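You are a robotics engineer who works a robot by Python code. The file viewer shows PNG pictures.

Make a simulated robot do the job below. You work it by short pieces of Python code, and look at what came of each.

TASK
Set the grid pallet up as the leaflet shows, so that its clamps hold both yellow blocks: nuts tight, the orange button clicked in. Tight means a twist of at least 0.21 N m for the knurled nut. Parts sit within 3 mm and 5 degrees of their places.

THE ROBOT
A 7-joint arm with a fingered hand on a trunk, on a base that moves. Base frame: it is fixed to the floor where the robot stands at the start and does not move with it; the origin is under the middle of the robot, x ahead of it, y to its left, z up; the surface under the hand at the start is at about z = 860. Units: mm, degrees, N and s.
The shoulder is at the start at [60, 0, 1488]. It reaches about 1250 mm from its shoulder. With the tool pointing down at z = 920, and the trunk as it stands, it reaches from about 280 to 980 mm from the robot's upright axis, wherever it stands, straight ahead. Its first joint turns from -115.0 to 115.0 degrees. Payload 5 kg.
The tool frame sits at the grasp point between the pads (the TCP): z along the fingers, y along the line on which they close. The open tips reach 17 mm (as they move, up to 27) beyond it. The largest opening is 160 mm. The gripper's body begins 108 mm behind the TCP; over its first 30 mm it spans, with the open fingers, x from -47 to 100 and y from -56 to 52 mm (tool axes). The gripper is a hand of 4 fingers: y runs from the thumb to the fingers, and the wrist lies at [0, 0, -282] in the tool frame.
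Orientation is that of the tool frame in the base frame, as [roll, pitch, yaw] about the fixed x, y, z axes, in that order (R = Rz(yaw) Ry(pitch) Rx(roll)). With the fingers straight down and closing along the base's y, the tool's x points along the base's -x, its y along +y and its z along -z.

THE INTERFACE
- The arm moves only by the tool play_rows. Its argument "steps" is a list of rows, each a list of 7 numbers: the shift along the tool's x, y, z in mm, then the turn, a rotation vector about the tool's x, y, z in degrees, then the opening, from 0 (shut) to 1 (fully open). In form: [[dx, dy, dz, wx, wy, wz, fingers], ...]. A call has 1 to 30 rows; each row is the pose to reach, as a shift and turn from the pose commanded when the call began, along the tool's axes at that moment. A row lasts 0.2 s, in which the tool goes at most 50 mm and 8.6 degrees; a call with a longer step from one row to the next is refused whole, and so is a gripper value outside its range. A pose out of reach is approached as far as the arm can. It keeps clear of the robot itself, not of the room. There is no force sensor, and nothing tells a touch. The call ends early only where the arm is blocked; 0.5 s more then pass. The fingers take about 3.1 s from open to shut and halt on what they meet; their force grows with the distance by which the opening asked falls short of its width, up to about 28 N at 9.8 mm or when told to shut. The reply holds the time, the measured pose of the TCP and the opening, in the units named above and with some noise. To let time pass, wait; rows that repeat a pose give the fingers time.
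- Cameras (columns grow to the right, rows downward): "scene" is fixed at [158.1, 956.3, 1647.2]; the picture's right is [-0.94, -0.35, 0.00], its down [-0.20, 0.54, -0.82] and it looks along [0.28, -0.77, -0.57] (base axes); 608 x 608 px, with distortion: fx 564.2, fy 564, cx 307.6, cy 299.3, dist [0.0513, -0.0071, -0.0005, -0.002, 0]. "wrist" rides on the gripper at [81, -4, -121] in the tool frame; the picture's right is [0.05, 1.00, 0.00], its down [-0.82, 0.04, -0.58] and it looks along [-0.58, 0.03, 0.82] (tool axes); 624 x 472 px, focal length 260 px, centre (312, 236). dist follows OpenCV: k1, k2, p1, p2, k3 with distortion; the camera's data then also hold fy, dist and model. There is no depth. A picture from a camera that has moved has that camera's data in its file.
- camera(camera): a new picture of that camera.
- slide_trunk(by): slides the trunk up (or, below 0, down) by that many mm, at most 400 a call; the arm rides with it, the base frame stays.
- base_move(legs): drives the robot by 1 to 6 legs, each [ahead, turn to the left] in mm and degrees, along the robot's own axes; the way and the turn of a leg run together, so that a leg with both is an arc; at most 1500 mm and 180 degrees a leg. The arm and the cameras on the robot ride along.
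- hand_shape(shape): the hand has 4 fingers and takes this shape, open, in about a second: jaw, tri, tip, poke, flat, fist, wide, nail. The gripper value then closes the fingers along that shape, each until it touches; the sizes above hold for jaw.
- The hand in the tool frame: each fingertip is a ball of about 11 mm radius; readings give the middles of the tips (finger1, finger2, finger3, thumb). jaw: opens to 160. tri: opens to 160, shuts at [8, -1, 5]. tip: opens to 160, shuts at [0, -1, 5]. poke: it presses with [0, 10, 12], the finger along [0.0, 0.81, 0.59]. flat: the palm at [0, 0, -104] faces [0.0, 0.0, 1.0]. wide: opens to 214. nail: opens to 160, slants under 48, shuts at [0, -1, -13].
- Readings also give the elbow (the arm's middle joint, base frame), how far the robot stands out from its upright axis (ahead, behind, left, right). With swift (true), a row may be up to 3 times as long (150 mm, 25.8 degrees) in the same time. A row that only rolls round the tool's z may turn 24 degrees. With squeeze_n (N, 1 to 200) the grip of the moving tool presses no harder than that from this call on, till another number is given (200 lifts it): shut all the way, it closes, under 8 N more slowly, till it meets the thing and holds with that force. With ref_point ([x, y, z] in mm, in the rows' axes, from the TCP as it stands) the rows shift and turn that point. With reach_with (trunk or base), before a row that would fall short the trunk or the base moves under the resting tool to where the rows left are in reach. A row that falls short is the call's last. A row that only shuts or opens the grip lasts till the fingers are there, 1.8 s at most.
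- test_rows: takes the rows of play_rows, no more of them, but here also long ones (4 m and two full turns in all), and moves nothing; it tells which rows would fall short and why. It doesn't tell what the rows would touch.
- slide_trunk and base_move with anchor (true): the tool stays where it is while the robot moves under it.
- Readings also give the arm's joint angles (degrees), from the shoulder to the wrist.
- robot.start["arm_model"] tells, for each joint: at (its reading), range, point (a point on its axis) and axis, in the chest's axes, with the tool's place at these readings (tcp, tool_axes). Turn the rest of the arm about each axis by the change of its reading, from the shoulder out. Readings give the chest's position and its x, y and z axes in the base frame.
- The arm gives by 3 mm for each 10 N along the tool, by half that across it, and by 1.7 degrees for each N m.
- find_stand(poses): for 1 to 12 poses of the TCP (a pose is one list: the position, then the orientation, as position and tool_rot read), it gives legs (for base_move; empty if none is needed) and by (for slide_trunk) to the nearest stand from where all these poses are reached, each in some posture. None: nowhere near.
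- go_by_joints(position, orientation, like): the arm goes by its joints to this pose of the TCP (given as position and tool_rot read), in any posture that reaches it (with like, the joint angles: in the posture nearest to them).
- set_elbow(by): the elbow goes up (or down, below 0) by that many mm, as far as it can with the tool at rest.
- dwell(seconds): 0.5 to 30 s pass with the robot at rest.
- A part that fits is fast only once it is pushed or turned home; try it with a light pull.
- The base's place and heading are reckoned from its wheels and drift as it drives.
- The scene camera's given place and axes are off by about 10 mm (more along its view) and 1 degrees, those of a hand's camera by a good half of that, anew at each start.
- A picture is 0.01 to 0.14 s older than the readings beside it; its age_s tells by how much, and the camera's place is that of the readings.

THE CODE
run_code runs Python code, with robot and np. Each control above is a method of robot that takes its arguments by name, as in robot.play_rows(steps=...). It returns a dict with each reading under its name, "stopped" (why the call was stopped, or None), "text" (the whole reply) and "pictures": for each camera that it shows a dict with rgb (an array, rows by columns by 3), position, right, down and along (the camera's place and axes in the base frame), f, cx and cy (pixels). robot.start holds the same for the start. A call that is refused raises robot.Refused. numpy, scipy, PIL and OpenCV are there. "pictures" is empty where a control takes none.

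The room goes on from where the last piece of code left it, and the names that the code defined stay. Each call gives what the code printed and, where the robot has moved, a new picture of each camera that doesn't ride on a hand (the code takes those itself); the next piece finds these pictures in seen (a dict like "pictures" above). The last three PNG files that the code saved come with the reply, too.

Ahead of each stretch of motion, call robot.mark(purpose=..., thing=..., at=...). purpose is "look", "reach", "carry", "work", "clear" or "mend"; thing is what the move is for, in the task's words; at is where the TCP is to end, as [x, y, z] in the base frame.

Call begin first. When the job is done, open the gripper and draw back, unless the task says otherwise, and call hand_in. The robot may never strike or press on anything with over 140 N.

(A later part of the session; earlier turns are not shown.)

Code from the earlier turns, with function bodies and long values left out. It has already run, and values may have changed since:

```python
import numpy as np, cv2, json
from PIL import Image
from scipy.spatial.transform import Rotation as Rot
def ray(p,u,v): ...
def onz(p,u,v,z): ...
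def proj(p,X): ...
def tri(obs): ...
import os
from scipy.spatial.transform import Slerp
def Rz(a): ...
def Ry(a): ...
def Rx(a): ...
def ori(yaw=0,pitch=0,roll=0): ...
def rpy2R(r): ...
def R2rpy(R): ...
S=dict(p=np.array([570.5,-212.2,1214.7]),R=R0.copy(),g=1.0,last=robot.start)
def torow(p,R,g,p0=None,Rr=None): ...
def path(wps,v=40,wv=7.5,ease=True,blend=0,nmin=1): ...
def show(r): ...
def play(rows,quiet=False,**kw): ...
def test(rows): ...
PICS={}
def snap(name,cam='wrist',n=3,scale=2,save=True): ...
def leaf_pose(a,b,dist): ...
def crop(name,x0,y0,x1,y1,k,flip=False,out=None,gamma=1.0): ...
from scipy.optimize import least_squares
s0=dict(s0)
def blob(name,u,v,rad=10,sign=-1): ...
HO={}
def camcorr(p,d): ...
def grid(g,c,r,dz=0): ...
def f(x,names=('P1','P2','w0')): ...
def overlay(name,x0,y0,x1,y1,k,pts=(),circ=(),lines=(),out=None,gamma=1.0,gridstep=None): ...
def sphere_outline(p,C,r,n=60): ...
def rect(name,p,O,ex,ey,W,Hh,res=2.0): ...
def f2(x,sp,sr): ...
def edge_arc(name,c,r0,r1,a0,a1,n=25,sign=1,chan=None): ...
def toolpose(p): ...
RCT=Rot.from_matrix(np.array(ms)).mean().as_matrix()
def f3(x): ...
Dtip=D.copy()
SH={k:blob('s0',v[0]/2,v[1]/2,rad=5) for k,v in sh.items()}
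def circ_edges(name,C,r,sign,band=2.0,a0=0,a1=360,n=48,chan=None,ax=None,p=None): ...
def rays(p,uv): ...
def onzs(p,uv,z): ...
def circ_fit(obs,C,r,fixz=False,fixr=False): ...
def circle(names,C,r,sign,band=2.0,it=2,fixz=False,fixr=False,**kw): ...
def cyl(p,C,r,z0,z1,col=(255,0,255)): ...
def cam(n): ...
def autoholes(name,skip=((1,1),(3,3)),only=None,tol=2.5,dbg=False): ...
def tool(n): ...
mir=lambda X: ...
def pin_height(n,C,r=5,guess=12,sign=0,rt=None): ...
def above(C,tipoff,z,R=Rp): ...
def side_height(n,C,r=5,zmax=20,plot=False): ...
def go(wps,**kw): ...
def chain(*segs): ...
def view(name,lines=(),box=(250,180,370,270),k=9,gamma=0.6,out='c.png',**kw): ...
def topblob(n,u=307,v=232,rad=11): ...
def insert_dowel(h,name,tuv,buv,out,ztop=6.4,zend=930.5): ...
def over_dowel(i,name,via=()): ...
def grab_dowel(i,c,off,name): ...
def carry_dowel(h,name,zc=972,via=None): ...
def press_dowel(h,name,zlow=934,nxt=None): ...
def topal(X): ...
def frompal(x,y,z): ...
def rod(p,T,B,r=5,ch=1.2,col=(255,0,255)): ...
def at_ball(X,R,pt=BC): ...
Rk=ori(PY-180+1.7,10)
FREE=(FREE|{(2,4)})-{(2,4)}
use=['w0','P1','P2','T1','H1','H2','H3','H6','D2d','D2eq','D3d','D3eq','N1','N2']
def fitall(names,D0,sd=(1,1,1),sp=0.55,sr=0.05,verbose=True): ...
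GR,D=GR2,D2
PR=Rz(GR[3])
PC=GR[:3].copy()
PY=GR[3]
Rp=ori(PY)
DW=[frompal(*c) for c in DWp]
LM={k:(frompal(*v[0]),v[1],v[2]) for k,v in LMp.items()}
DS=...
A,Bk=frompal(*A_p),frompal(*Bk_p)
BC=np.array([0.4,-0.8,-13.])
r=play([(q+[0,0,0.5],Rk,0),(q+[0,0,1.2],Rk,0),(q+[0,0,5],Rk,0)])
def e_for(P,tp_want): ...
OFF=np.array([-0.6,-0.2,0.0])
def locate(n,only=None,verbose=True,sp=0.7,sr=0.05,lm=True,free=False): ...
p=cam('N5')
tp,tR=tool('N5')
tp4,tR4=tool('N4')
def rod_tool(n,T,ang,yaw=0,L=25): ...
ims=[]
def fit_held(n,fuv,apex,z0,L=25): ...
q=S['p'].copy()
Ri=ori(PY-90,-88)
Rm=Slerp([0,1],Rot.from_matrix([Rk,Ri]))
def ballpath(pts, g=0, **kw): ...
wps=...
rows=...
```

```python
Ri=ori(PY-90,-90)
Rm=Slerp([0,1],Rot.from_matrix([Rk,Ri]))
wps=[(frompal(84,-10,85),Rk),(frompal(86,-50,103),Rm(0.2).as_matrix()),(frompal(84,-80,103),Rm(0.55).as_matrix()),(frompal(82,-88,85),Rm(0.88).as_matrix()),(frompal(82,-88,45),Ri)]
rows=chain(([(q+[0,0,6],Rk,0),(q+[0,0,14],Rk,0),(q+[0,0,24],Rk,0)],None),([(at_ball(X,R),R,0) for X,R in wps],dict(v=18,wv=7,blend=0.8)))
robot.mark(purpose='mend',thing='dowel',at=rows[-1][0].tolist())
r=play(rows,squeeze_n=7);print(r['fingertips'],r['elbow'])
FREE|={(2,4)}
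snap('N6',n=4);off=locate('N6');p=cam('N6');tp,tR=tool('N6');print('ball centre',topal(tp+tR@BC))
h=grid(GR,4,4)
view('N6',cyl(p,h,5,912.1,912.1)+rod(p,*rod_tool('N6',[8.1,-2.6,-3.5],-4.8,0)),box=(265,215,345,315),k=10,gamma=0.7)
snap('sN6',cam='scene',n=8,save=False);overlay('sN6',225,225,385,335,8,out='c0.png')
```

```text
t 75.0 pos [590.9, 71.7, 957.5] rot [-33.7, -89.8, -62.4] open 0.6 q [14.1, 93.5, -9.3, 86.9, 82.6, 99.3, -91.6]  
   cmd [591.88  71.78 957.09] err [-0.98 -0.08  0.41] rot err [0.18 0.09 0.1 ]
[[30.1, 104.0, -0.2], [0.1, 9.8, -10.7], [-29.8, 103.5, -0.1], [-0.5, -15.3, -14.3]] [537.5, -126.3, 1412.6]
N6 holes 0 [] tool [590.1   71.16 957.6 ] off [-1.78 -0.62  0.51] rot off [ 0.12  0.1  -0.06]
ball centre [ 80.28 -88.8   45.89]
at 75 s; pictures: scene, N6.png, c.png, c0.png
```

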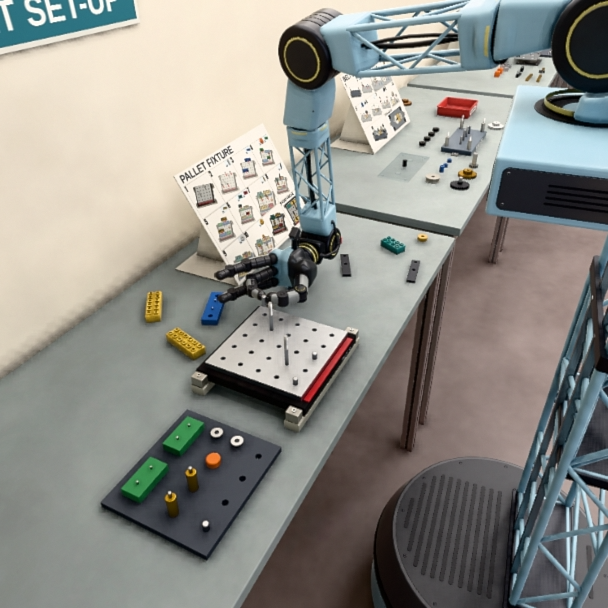

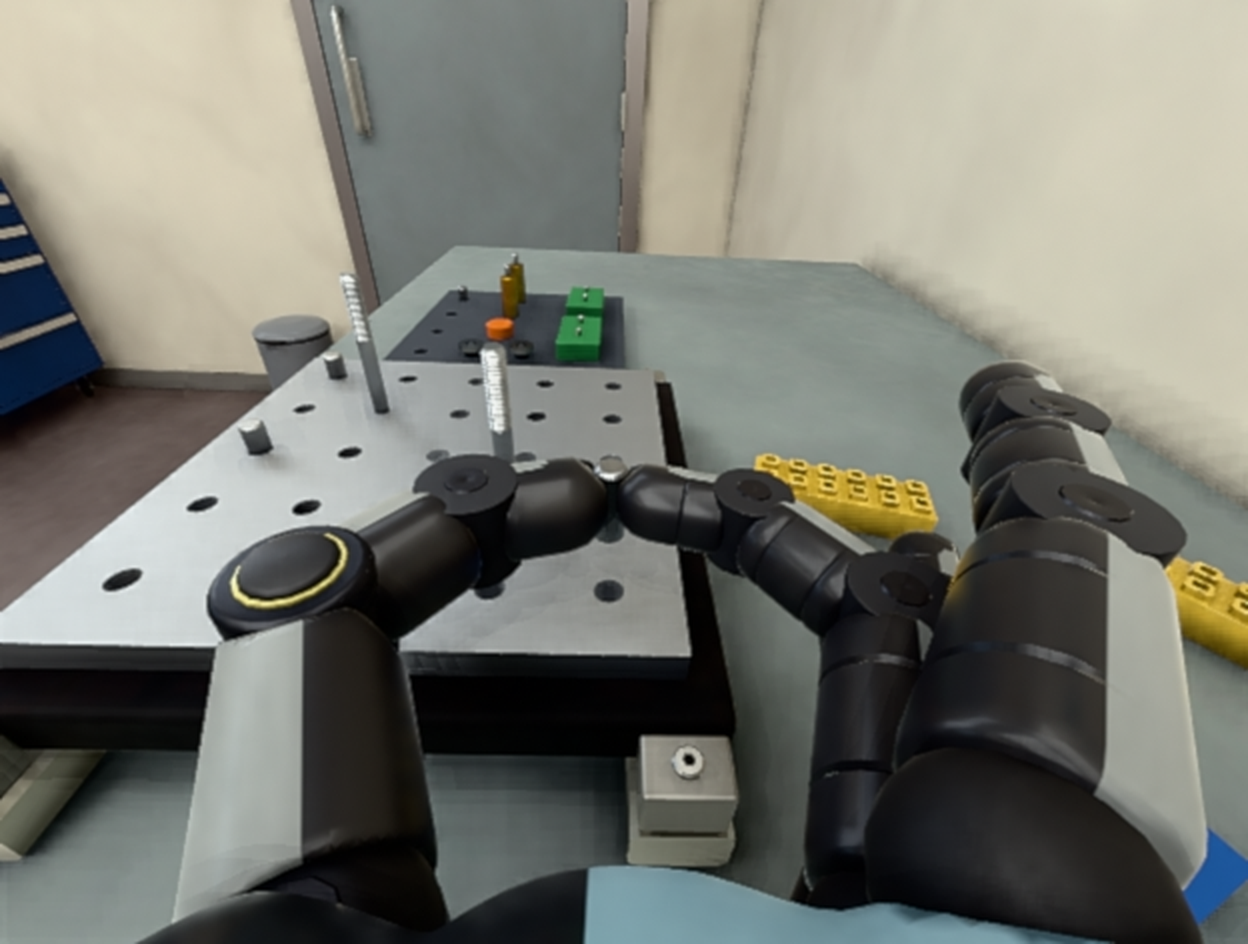

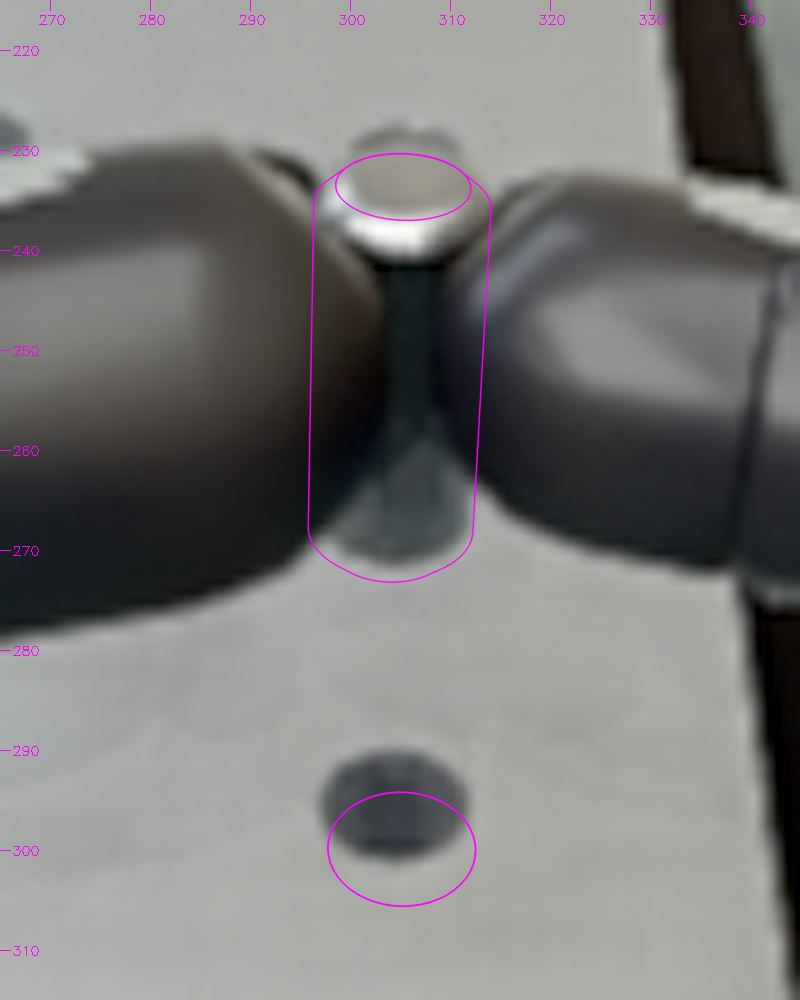

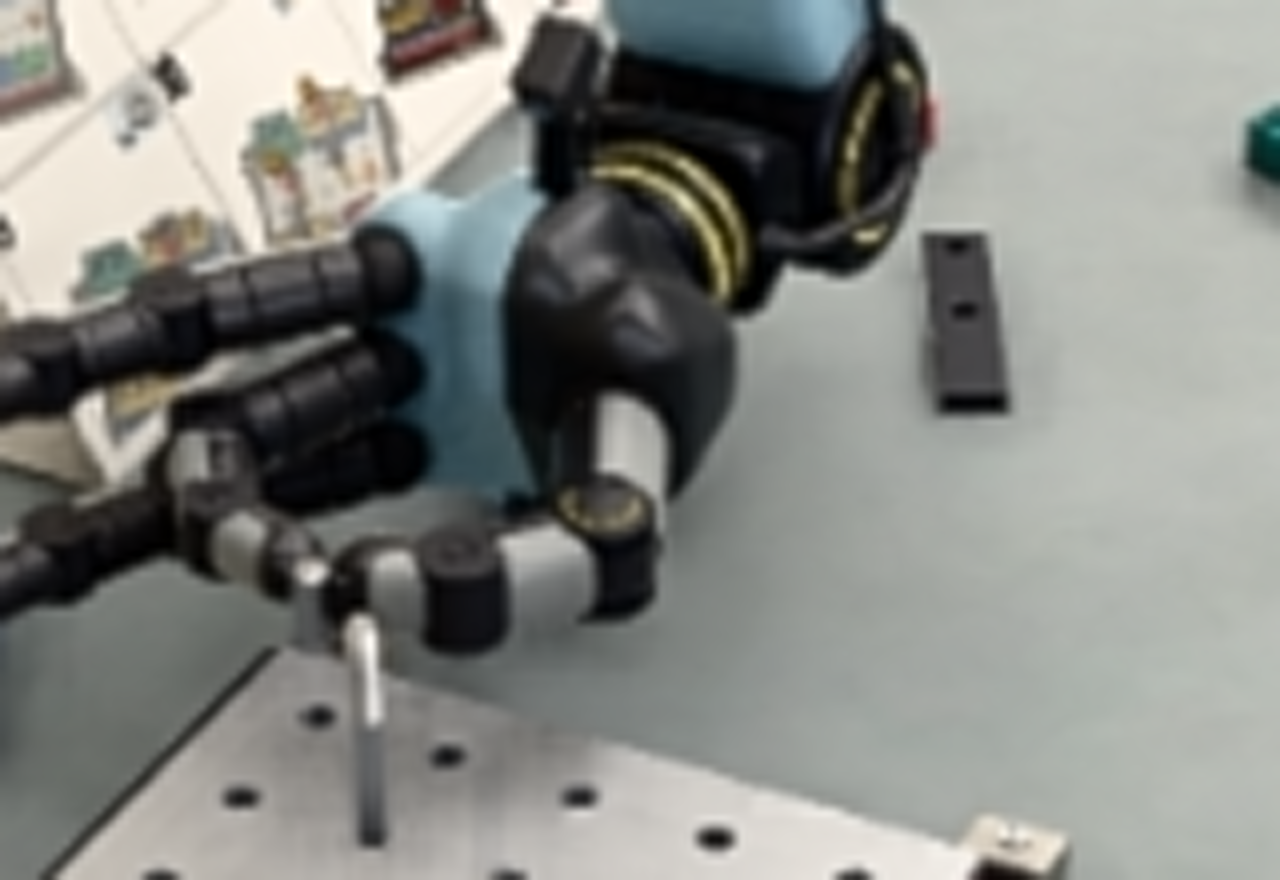

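```python
hh={(4,4):(609,591),(4,0):(122,579),(3,0):(202,504),(3,1):(306,507),(2,1):(349,452),(1,0):(304,409),(1,2):(459,414),(1,3):(536,416),(1,4):(612,419),(0,1):(407,379),(0,3):(545,384),(0,4):(612,386)}
X=np.array([grid(GR,*k) for k in hh]);U=np.array(list(hh.values()))/2
o=least_squares(lambda e:np.r_[(proj(camcorr(PICS['N6'],D+e),X)-U).ravel()/0.4,e[:3]/3,e[3:]/0.1],np.zeros(6));PICS['N6']['e']=o.x;print(o.x,o.fun[:-6]*.4)
def centroid_hole(n,C):
    p=cam(n);g=PICS[n]['avg'].mean(2);t=np.linspace(0,2*np.pi,40);cs=np.c_[np.cos(t),np.sin(t),0*t]
    ring=proj(p,C+5.2*cs);x0,y0=np.floor(ring.min(0)-2.5).astype(int);x1,y1=np.ceil(ring.max(0)+2.5).astype(int)
    a=g[y0:y1,x0:x1]**2.0;bg=np.median(np.r_[a[0],a[-1],a[:,0],a[:,-1]]);w_=np.clip((bg-a)/(bg-a.min())-0.15,0,0.65)
    yy,xx=np.mgrid[y0:y1,x0:x1]+.5;c=np.array([(w_*xx).sum(),(w_*yy).sum()])/w_.sum()
    return c+(proj(p,C)[0]-(ring.min(0)+ring.max(0))/2)
HO['N6']={k:np.r_[centroid_hole('N6',grid(GR,*k)),5] for k in hh}
print(np.array([HO['N6'][k][:2]-proj(cam('N6'),grid(GR,*k))[0] for k in hh]).T)
use2=use+['N3','N4','N6']
GR3,D3=fitall(use2,Dtip,sd=(1.5,1.5,1.5))
print('camera shift in tool axes',RCT@(D3[:3]-D[:3]))
```

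```text
[ 0.51  2.95 -0.32 -0.01  0.   -0.01] [-0.12 -0.21 -0.02  0.2   0.02  0.01  0.04 -0.04  0.08  0.21 -0.24 -0.25  0.12 -0.09 -0.02  0.21 -0.04  0.01  0.16 -0.07 -0.14 -0.08  0.26  0.14]
[[0.01 0.34 0.36 0.18 0.39 0.49 0.28 0.24 0.13 0.43 0.19 0.27]
 [0.24 0.19 0.17 0.25 0.12 0.2  0.19 0.1  0.13 0.16 0.11 0.04]]
grid [517.96 155.45 913.72  -6.29] D [ 1.44 -4.85 -8.78  0.46  0.1   0.61] chi2 149.68340459240383 407
[[-0.4  -0.82  0.11  0.06  0.04  0.01]
 [-0.25  0.55 -0.51 -0.01 -0.02  0.04]
 [ 0.25  0.37  0.32 -0.03  0.04 -0.04]
 [ 0.65  0.21  0.12 -0.   -0.02 -0.02]]
camera shift in tool axes [-0.36  0.39 -1.67]
at 75 s; pictures: none, as the robot has not moved
```

```python
def recal(GRn,Dn):
    global GR,D,PR,PC,PY,Rp,DW,LM,DS
    DWp=[topal(c) for c in DW];LMp={k:(topal(v[0]),v[1],v[2]) for k,v in LM.items()}
    GR,D=GRn,Dn;PR=Rz(GR[3]);PC=GR[:3].copy();PY=GR[3];Rp=ori(PY)
    DW=[frompal(*c) for c in DWp];LM={k:(frompal(*v[0]),v[1],v[2]) for k,v in LMp.items()}
    DS=least_squares(lambda d:np.r_[np.concatenate([proj(camcorr(s0,d),grid(GR,*k))[0]-v[:2] for k,v in SH.items()])/0.1,d[:3]/15],np.zeros(6)).x
recal(GR3,D3)
h=grid(GR,4,4);p=cam('N6');tp,tR=tool('N6');print(tp-PICS['N6']['cp'],topal(tp+tR@BC))
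ps=cam('sN6');ims=[]
for z0 in(-4,-5.5,-7):
    x,T,B,Tt,Bt=fit_held('N6',(305.2,233.3),(304.3,271.6),z0);print(z0,x,Tt,Bt,'pallet',topal(T),topal(B))
    L=rod(ps,T,B)+cyl(ps,h,5,h[2],h[2],col=(0,255,0))
    ims.append(overlay('sN6',254,290,276,320,24,lines=L,out='c.png',gamma=0.7))
ims.append(overlay('sN6',254,290,276,320,24,out='c.png',gamma=0.7))
Image.fromarray(np.hstack(ims)).save('c.png')
view('N6',cyl(p,h,5,h[2],h[2])+rod(p,T,B),box=(280,220,330,310),k=10,gamma=0.7,out='c0.png')
```

```text
[-1.17 -0.71  0.29] [ 80.77 -88.9   44.04]
-4 [ 6.96 -2.42 -2.38  0.44] [ 6.96 -2.42 -3.71] [-18.02  -2.23  -4.75] pallet [ 79.15 -79.63  50.62] [ 79.29 -80.62  25.64]
-5.5 [ 8.06 -2.43 -1.16  0.44] [ 8.06 -2.43 -5.34] [-16.93  -2.24  -5.84] pallet [ 79.14 -81.25  51.72] [ 79.28 -81.72  26.73]
-7 [ 9.2  -2.45  0.05  0.44] [ 9.2  -2.45 -7.01] [-15.8   -2.26  -6.99] pallet [ 79.13 -82.93  52.86] [ 79.27 -82.86  27.86]
at 75 s; pictures: c0.png
```

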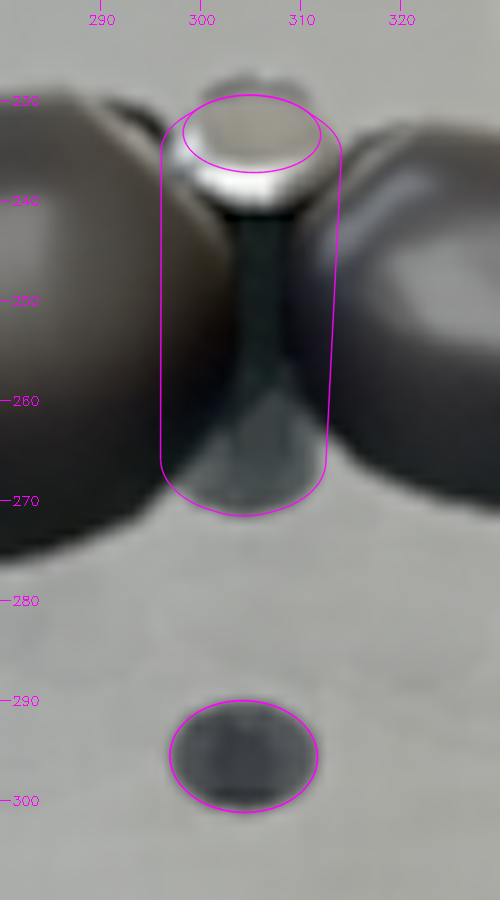

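```python
snap('sN6',cam='scene',n=16,save=False);ps=cam('sN6')
hs={k:centroid_hole('sN6',grid(GR,*k))-proj(ps,grid(GR,*k))[0] for k in[(4,4),(3,4),(4,3),(4,2),(2,4),(2,3)]};print(hs)
ims=[]
for z0 in(-3,-5.5,-8):
    x,T,B,Tt,Bt=fit_held('N6',(305.2,233.3),(304.3,271.6),z0);print(z0,proj(ps,T),proj(ps,B))
    ims.append(overlay('sN6',256,290,273,320,24,lines=rod(ps,T,B)+cyl(ps,h,5,h[2],h[2],col=(0,255,0)),out='t.png',gamma=0.7))
ims.append(overlay('sN6',256,290,273,320,24,out='t.png',gamma=0.7))
os.remove('t.png');Image.fromarray(np.hstack(ims)).save('c1.png')
```

```text
{(4, 4): array([0.95, 0.1 ]), (3, 4): array([ 0.52, -0.37]), (4, 3): array([-0.02,  0.  ]), (4, 2): array([-1.28, -1.2 ]), (2, 4): array([0.11, 0.01]), (2, 3): array([-0.08, -0.07])}
-3 [[263.58 296.11]] [[264.43 305.37]]
-5.5 [[264.19 294.76]] [[264.82 304.25]]
-8 [[264.83 293.34]] [[265.25 303.06]]
at 75 s; pictures: c1.png
```

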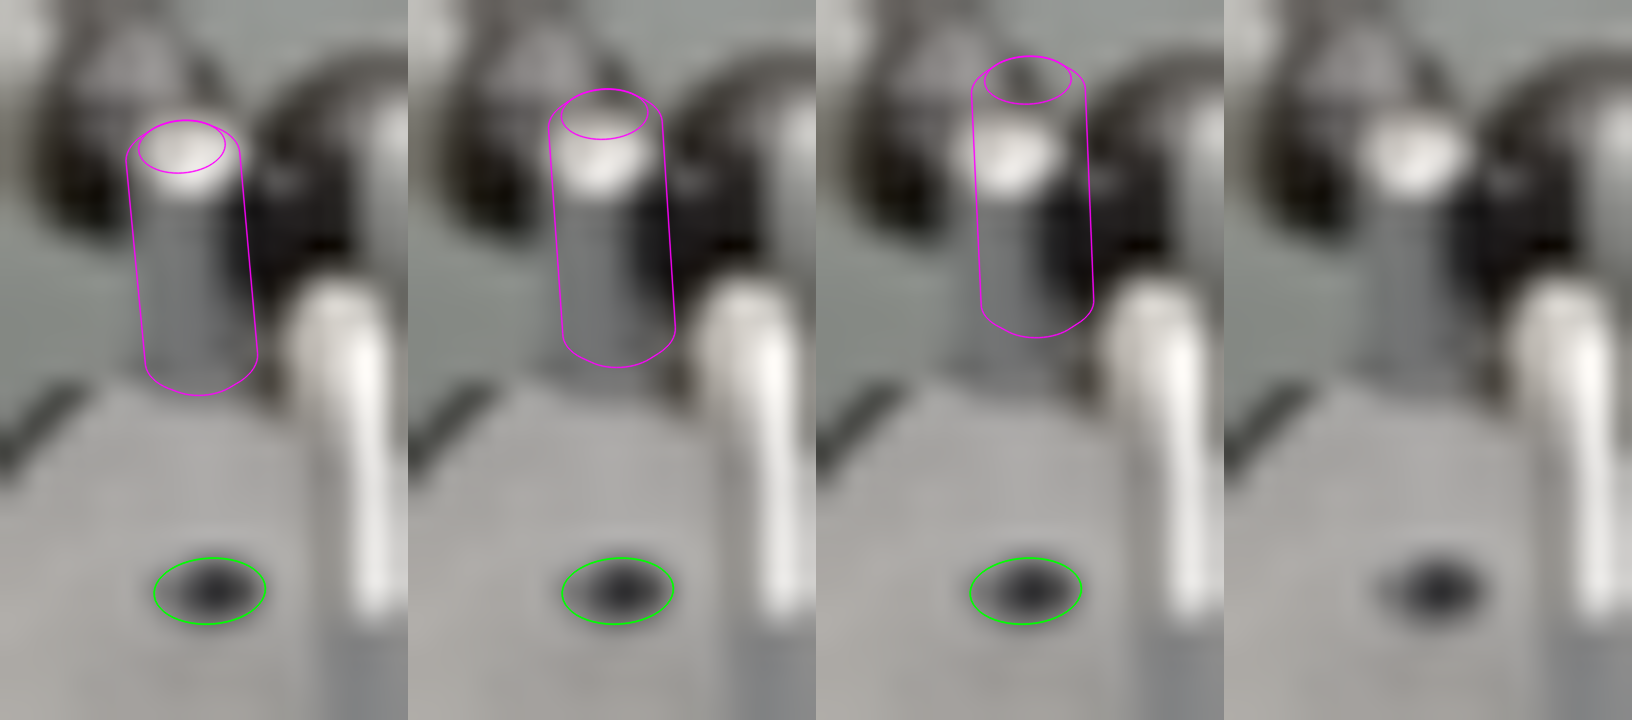

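```python
for n in('P1','w0','N1'): pass
for nm,ob in [('hole near',[('P1',247,325),('N1',50,359),('w0',749,264)]),('pin',[('P1',219,351),('N1',16,392),('w0',724,279)]),('hole far',[('P1',172,398),('w0',664,307)])]:
    X,e_=tri([(cam(n),(u+.5)/2,(v+.5)/2) for n,u,v in ob]);print(nm,X,e_,tR.T@(X-tp))
    if nm=='hole near': zb=X[2]
for uv in[(237,286),(287,337),(190,430),(135,388)]:
    X=onz(cam('P1'),uv[0]/2,uv[1]/2,zb);print(X,tR.T@(X-tp))
```

```text
hole near [ 582.14 -100.46  875.47] [0.2, 0.3, 0.3] [ -81.6    10.26 -171.58]
pin [ 594.31 -120.8   879.9 ] [0.3, 0.3, 0.3] [ -77.1    24.56 -190.47]
hole far [ 622.51 -169.67  874.64] [0.3, 0.3] [ -82.22   57.92 -236.01]
[560.61 -95.12 875.47] [ -81.64  -11.72 -168.61]
[590.48 -81.05 875.47] [ -81.62   16.45 -151.39]
[ 644.82 -170.7   875.47] [ -81.35   80.2  -234.6 ]
[ 613.75 -187.46  875.47] [ -81.37   51.13 -254.64]
at 75 s; pictures: none, as the robot has not moved
```

```python
x,T,B,Tt,Bt=fit_held('N6',(305.2,233.3),(304.3,271.6),-2.8);print(Tt,Bt,topal(B))
q=S['p']+(h+[0,0,2.0]-B)
r=go([(q,Ri,0)],v=7)
def locate_c(n,keys,sp=0.9):
    P=PICS[n];P['e']=e_for(P,(toolpose(P)[0]+P['cp']+OFF)/2)
    for it in range(3):
        X=np.array([grid(GR,*k) for k in keys]);U=np.array([centroid_hole(n,x) for x in X])
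        o=least_squares(lambda e:np.r_[(proj(camcorr(P,D+e),X)-U).ravel()/0.1,e[:3]/sp,e[3:]/0.06],P['e'],loss='soft_l1',f_scale=1.5);P['e']=o.x
    tp,tR=tool(n);print(n,'res',np.round(o.fun[:-6]*.1,1),'off',tp-P['cp']);return tp-P['cp']
snap('N7',n=4);p=cam('N7')
overlay('N7',0,150,420,350,4,lines=sum([cyl(p,grid(GR,*k),5,GR[2],GR[2])[:1] for k in FREE],[]),gamma=0.8,out='c.png')
```

```text
[ 6.1  -2.41 -2.44] [-18.86  -2.22  -3.91] [ 79.3  -79.78  24.81]
t 76.5 pos [591.2, 71.5, 932.5] rot [-39.8, -89.9, -56.5] open 0.6 q [14.7, 96.3, -8.8, 83.5, 82.5, 98.9, -90.8]  
   cmd [592.54  71.48 934.29] err [-1.34  0.02 -1.79] rot err [ 0.08  0.06 -0.1 ]
at 77 s; pictures: scene, N7.png, c.png
```

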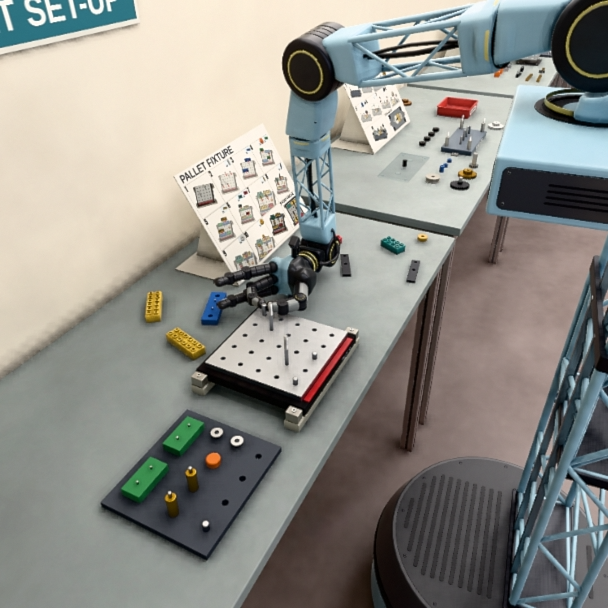

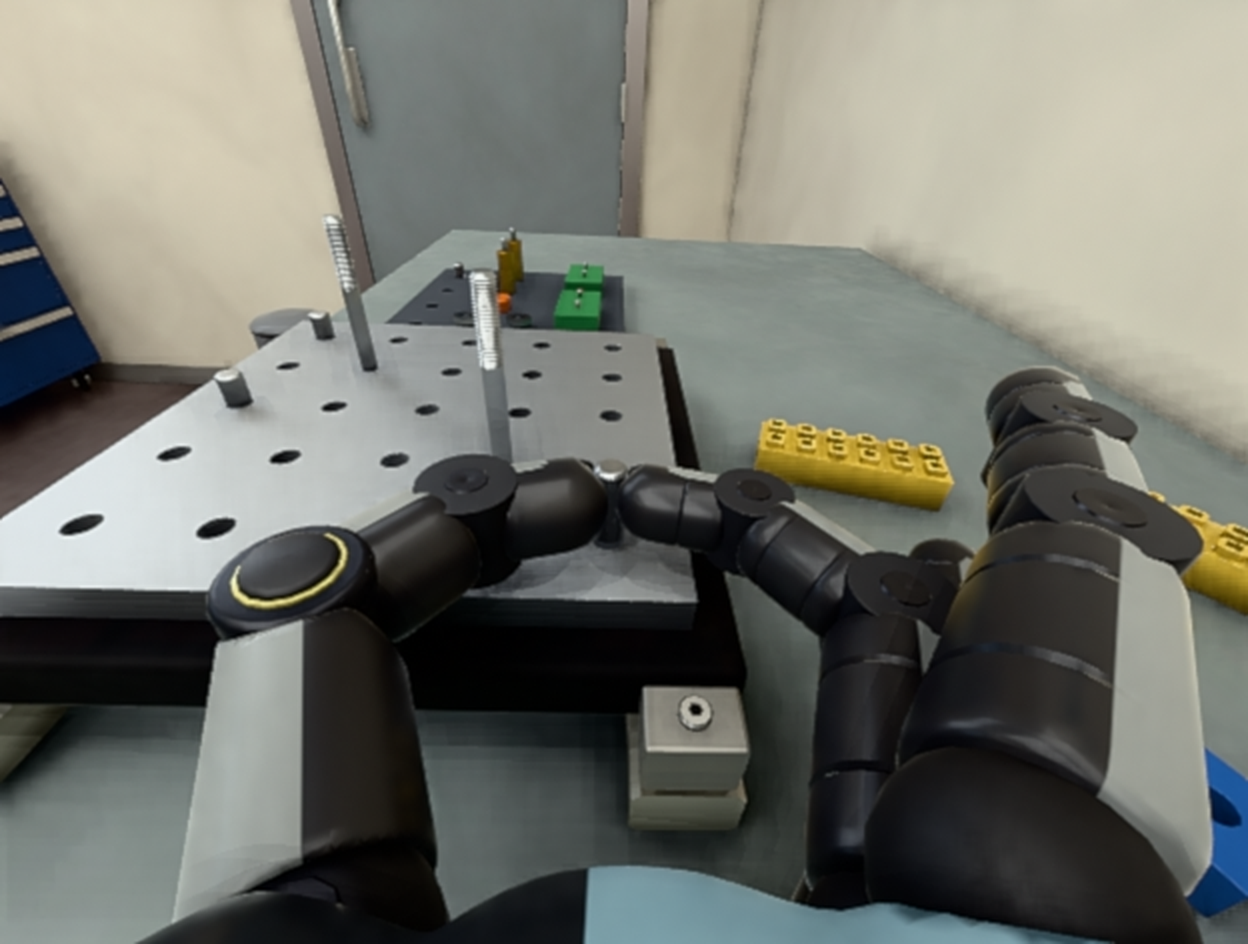

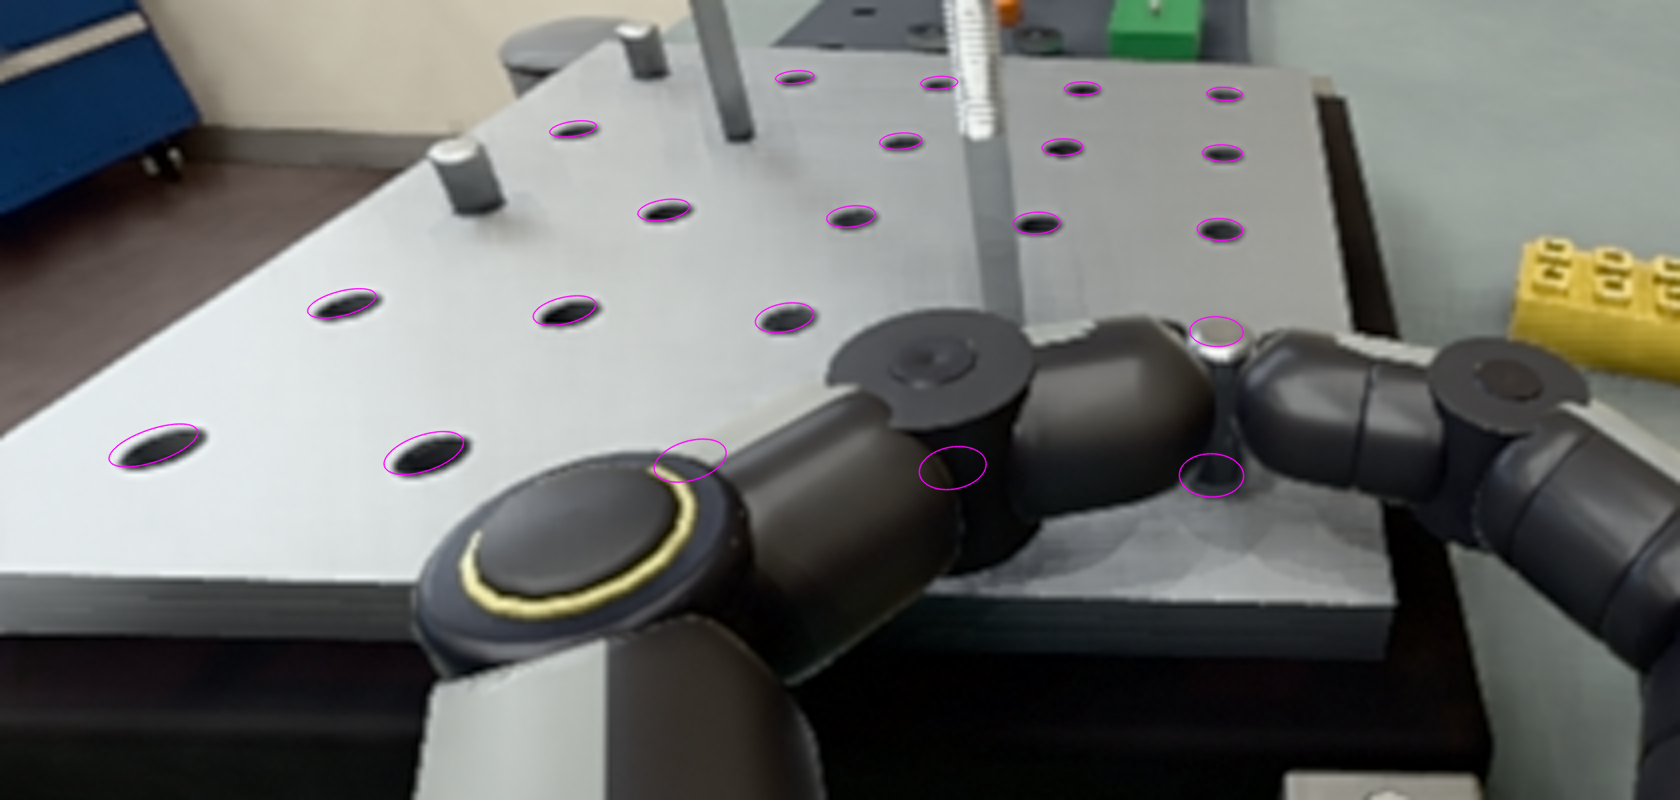

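```python
KS=[(4,0),(4,1),(3,0),(3,1),(3,2),(2,1),(2,2),(2,4),(1,0),(1,2),(1,3),(1,4),(0,3),(0,4)]
locate_c('N7',KS);tp,tR=tool('N7');p=cam('N7')
print('T',topal(tp+tR@Tt),'B',topal(tp+tR@Bt))
view('N7',cyl(p,h,5,h[2],h[2],col=(0,255,0))+rod(p,tp+tR@Tt,tp+tR@Bt),box=(280,220,330,290),k=12,gamma=0.6,out='c0.png')
snap('sN7',cam='scene',n=12,save=False)
Image.fromarray(np.hstack([overlay('sN7',256,296,273,322,24,lines=rod(ps,tp+tR@Tt,tp+tR@Bt)+cyl(ps,h,5,h[2],h[2],col=(0,255,0)),out='c.png',gamma=0.7),overlay('sN7',256,296,273,322,24,out='c.png',gamma=0.7)])).save('c1.png')
```

```text
N7 res [ 0.1 -0.  -0.1 -0.   0.  -0.  -0.  -0.  -0.1 -0.   0.  -0.   0.1 -0.1  0.   0.  -0.1  0.  -0.  -0.   0.   0.1 -0.   0.   0.1  0.   0.1 -0. ] off [-0.87 -0.94 -0.26]
T [ 80.18 -78.77  26.41] B [ 80.32 -80.21   1.45]
at 77 s; pictures: c0.png, c.png, c1.png
```

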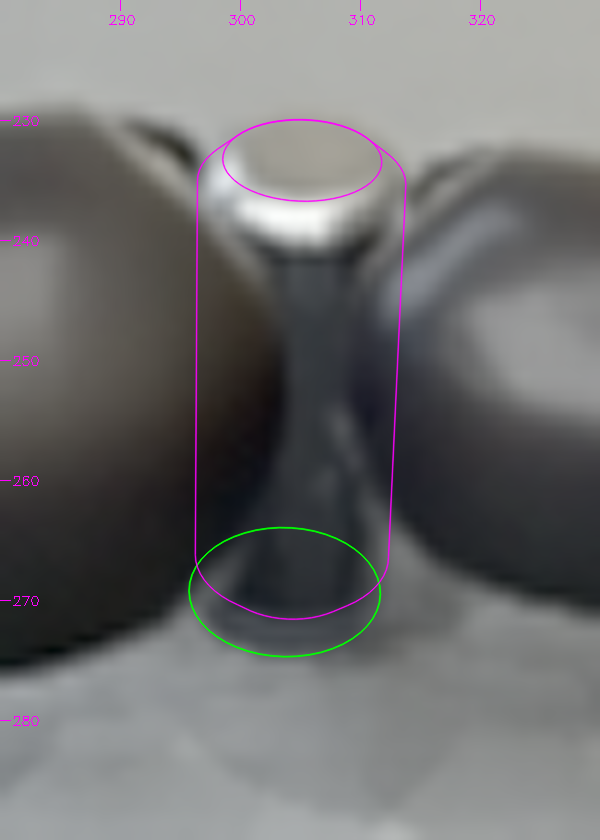

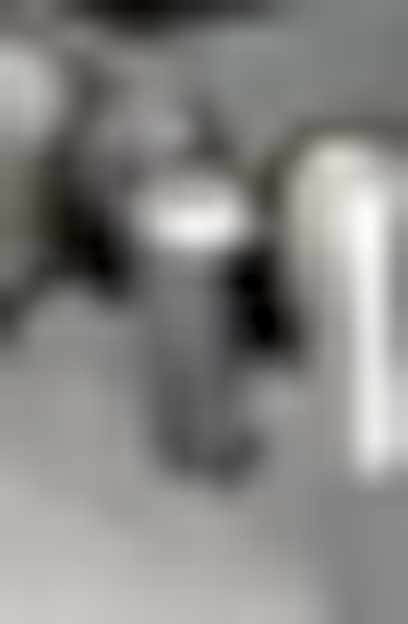

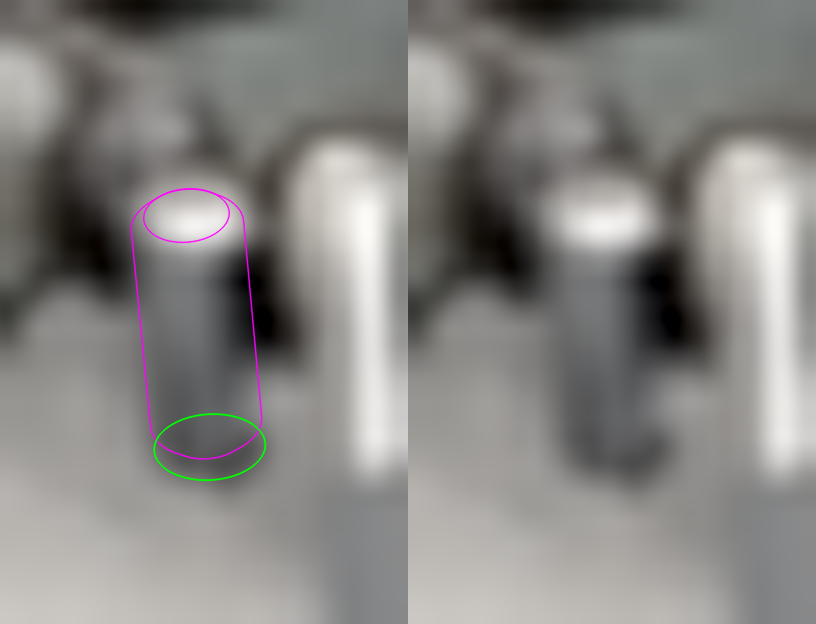

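```python
q=S['p'].copy();dv=lambda x,y,z:PR@np.array([x,y,z],float)
r=play([(q+dv(-.3,.1,-1.5),Ri,0),(q+dv(-.3,.1,-3),Ri,0),(q+dv(-.3,0,-4.8),Ri,0),(q+dv(-.3,-.4,-6.5),Ri,0),(q+dv(-.3,-.7,-8.2),Ri,0)]);print(r['fingertips'])
snap('N8',n=4,save=False);locate_c('N8',KS);tp,tR=tool('N8');p=cam('N8')
print('T',topal(tp+tR@Tt),'B',topal(tp+tR@Bt))
view('N8',cyl(p,h,5,h[2],h[2],col=(0,255,0))+rod(p,tp+tR@Tt,tp+tR@Bt),box=(280,220,330,290),k=10,gamma=0.6,out='c0.png')
snap('sN8',cam='scene',n=12,save=False)
Image.fromarray(np.hstack([overlay('sN8',256,296,273,322,24,lines=rod(ps,tp+tR@Tt,tp+tR@Bt)+cyl(ps,h,5,h[2],h[2],col=(0,255,0)),out='c1.png',gamma=0.7),overlay('sN8',256,296,273,322,24,out='c1.png',gamma=0.7)])).save('c1.png')
```

```text
t 78.0 pos [591.3, 70.6, 926.4] rot [-71.9, -89.7, -24.6] open 0.6 q [14.9, 97.0, -8.6, 82.5, 82.5, 98.6, -90.5]  
   cmd [592.17  70.82 926.09] err [-0.87 -0.22  0.31] rot err [ 0.12  0.27 -0.3 ]
[[30.3, 108.8, -2.2], [0.1, 9.8, -10.7], [-29.6, 110.3, -3.6], [-0.5, -15.3, -14.3]]
N8 res [ 0.   0.   0.  -0.   0.   0.  -0.   0.  -0.  -0.1 -0.  -0.  -0.1  0.  -0.  -0.   0.  -0.  -0.   0.1  0.  -0.1  0.1 -0.  -0.   0.   0.   0. ] off [-0.56 -0.55  0.73]
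T [ 80.17 -79.04  19.21] B [ 80.22 -80.5   -5.75]
at 78 s; pictures: scene, c0.png, c1.png
```

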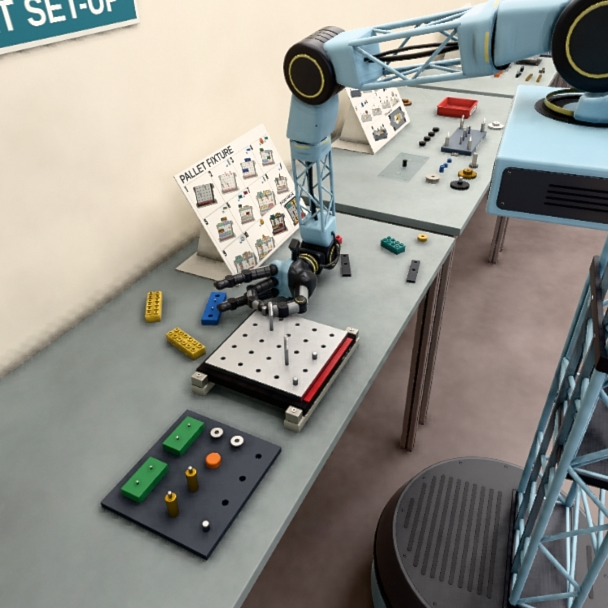

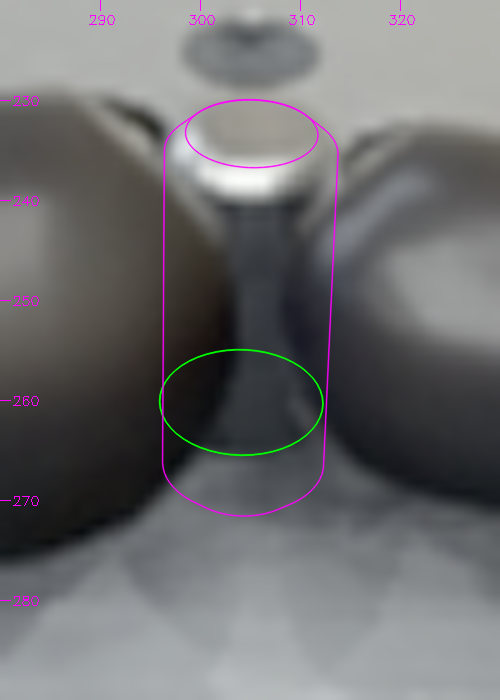

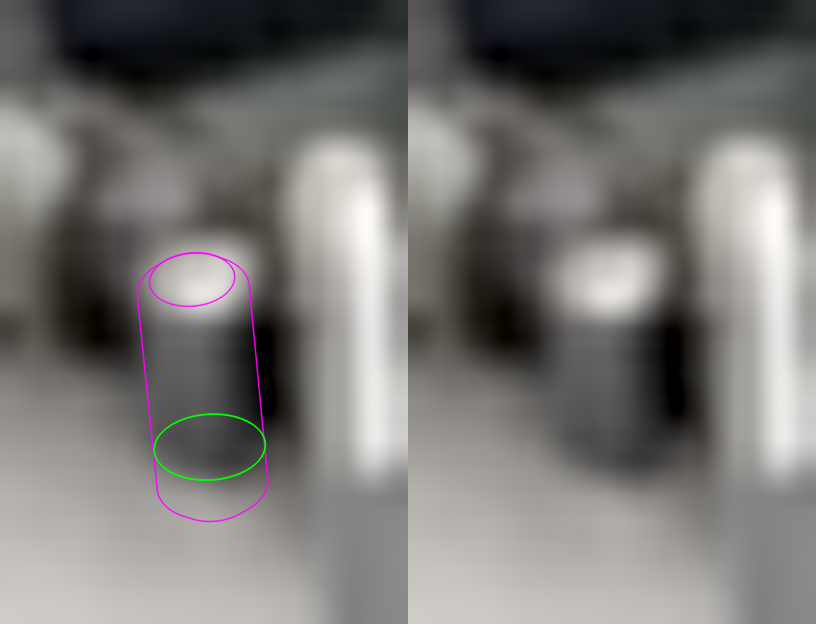

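```python
FREE-={(4,4)}
q=S['p'].copy()
robot.mark(purpose='mend',thing='dowel',at=frompal(80,-80,16).tolist())
r=play([(q+[0,0,0.6],Ri,10/160),(q+[0,0,0.8],Ri,20/160),(q+dv(0,-2,3),Ri,20/160),(q+dv(0,-4,14),Ri,20/160),(q+dv(0,-4,30),Ri,20/160)])
snap('N9',n=3,save=False);locate_c('N9',[(4,0),(3,0),(3,1),(2,1),(1,0),(1,2),(1,3),(1,4),(0,3),(0,4)]);p=cam('N9')
Image.fromarray(np.hstack([overlay('N9',280,255,330,315,9,lines=rod(p,h+[0,0,z],h),out='c.png',gamma=0.8) for z in(14,15,19)])).save('c.png')
```

```text
t 80.7 pos [592.2, 67.6, 955.5] rot [-74.7, -89.8, -21.7] open 20.1 q [17.0, 93.7, -6.6, 86.1, 79.7, 96.6, -90.9]  
   cmd [591.73  66.84 956.09] err [ 0.47  0.76 -0.59] rot err [ 0.07  0.19 -0.2 ]
N9 res [ 0.  -0.1 -0.   0.   0.   0.  -0.2  0.   0.  -0.  -0.1 -0.   0.   0.   0.  -0.  -0.  -0.   0.1  0. ] off [-1.01  0.44  0.38]
at 81 s; pictures: scene, c.png
```

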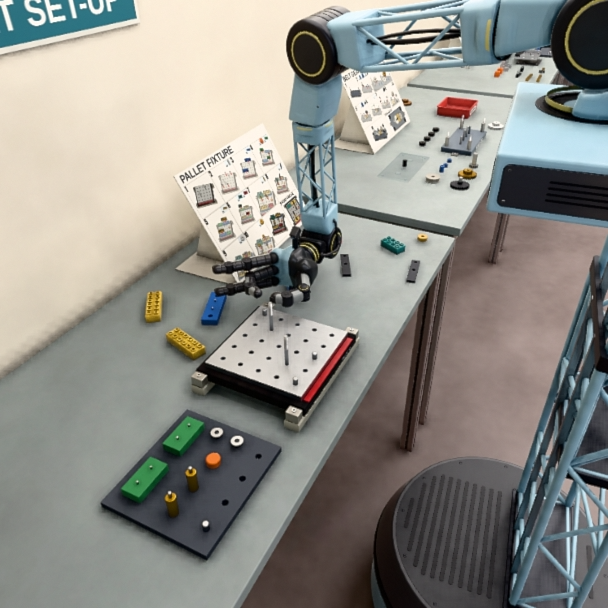

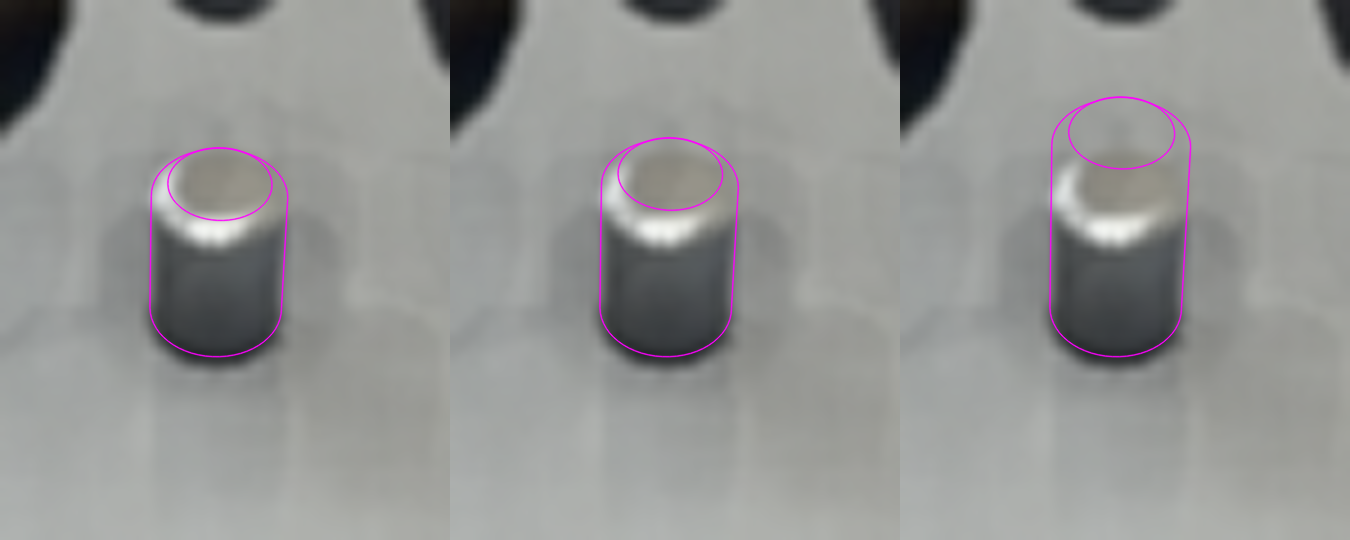

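```python
Rm=Slerp([0,1],Rot.from_matrix([Ri,Rp]))
t=DW[3].copy()
robot.mark(purpose='reach',thing='dowel',at=np.r_[t[:2],891].tolist())
rows=path([(S['p']+dv(0,-6,70),Rm(0.12).as_matrix(),0.4),((560,230,1050),Rm(0.6).as_matrix(),0.8),((490,470,1000),Rp,1.0)],v=38,wv=8,blend=1.0)
print(len(rows));test(rows)
r=play(rows)
r=robot.hand_shape(shape='tip');S['last']=r;S['g']=1.0
t=above(DW[3],[0,-1.2,0],910)-OFF
r=go([(np.r_[t[:2]+[3,-10],960],Rp,0.55),(np.r_[t[:2],930],Rp,0.25),(t,Rp,22/160)],v=11,blend=1.5);print(r['fingertips'])
snap('D4a',save=False);off=locate('D4a',free=True)
c=circle(['D4a'],DW[3],5,-1,fixz=True);print(c,c[0]-DW[3]);p=cam('D4a')
view('D4a',cyl(p,c[0],5,871.6,c[0][2]),box=(240,170,400,270),k=7)
```

```text
18
every row is in reach
fingertips at the last pose, as now bent (base frame): [[473.0, 594.0, 1013.0], [491.0, 489.0, 1011.0], [532.0, 590.0, 1016.0], [486.0, 445.0, 1014.0]]
t 84.8 pos [486.4, 470.1, 999.9] rot [-179.8, -0.2, 173.6] open 94.4 q [-66.3, 62.8, -23.9, 102.5, 53.0, 27.0, -78.5]  
   cmd [ 490.  470. 1000.] err [-3.6  0.1 -0.1] rot err [-0.18  0.22 -0.11]
t 88.9 pos [474.2, 538.9, 909.8] rot [-179.8, -0.2, 173.7] open 26.6 q [-68.9, 73.9, -22.6, 89.8, 52.8, 27.8, -70.7]  
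   cmd [475.39 538.96 910.  ] err [-1.19 -0.06 -0.2 ] rot err [-0.18  0.22 -0.01]
[[30.2, 123.5, -12.5], [0.0, 22.4, 7.3], [-30.6, 125.8, -14.9], [0.6, -29.2, 5.4]]
D4a holes 0 ['d3', 'w0'] tool [474.53 538.25 909.63] off [-0.86 -0.71 -0.37] rot off [-0.2   0.1  -0.17]
(array([474.75, 537.61, 884.14]), np.float64(4.748051795693601), 0.30651589383634503) [0.09 0.04 0.  ]
at 89 s; pictures: scene, c.png
```

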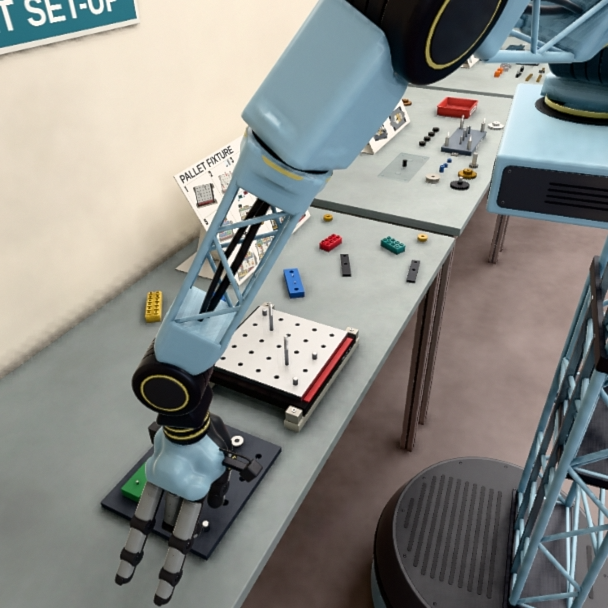

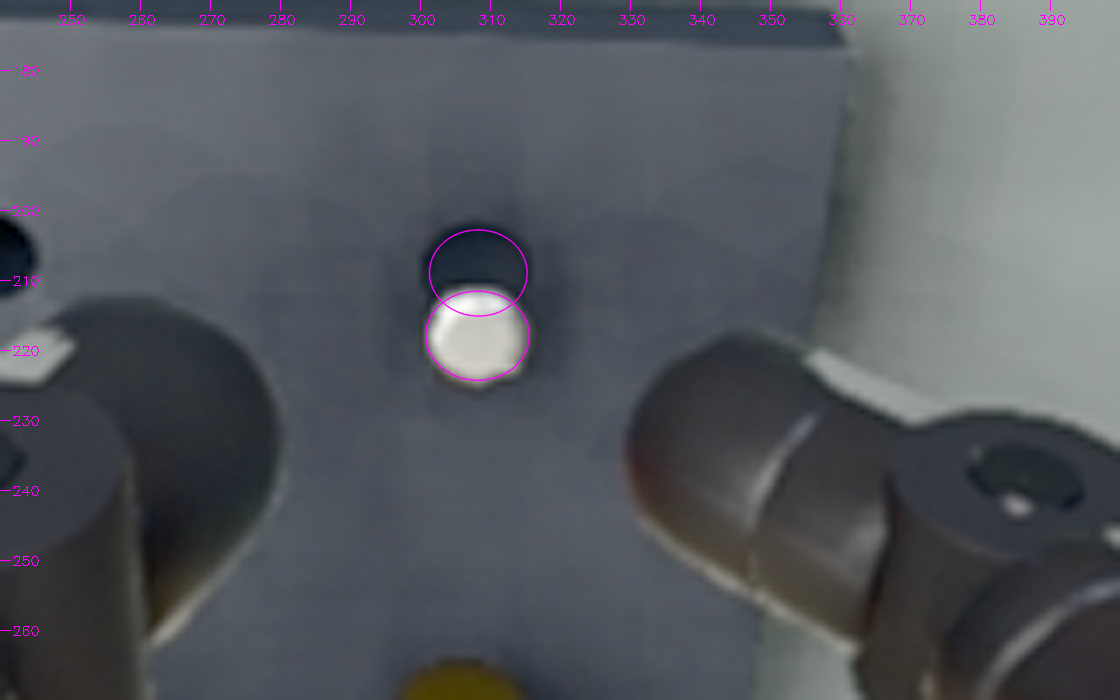

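```python
t=above(c[0],[0,-1.2,0],890.6)-off
LM.pop('d3',None)
r=go([(t,Rp,20/160)],v=8);print(r['fingertips'])
snap('D4b',save=False);locate('D4b',free=True);tp,tR=tool('D4b');p=cam('D4b')
c2=circle(['D4b'],c[0],5,-1,fixz=True);print(c2,'tool frame',tR.T@(c2[0]-tp))
view('D4b',cyl(p,c2[0],5,871.6,c[0][2])+[sphere_outline(p,tp+tR@np.array(q_),rr) for q_,rr in(([0,20,5.8],10.5),([0,-22,4],12))],box=(250,195,370,275),k=9)
```

```text
t 90.1 pos [475.3, 538.8, 891.2] rot [-179.8, -0.2, 173.7] open 21.7 q [-68.9, 76.1, -22.7, 88.1, 54.2, 27.7, -71.3]  
   cmd [475.74 539.51 890.97] err [-0.44 -0.71  0.23] rot err [-0.18  0.22 -0.01]
[[29.5, 122.3, -11.8], [-0.1, 20.6, 6.5], [-29.5, 120.4, -9.9], [0.1, -22.8, 4.2]]
D4b holes 0 ['w0', 'w1'] tool [475.4  538.9  890.88] off [-0.34 -0.6  -0.09] rot off [-0.12  0.11 -0.17]
(array([475.28, 537.15, 884.14]), np.float64(4.669631907439996), 0.3934963382742567) tool frame [-0.09 -1.75  6.74]
at 90 s; pictures: scene, c.png
```

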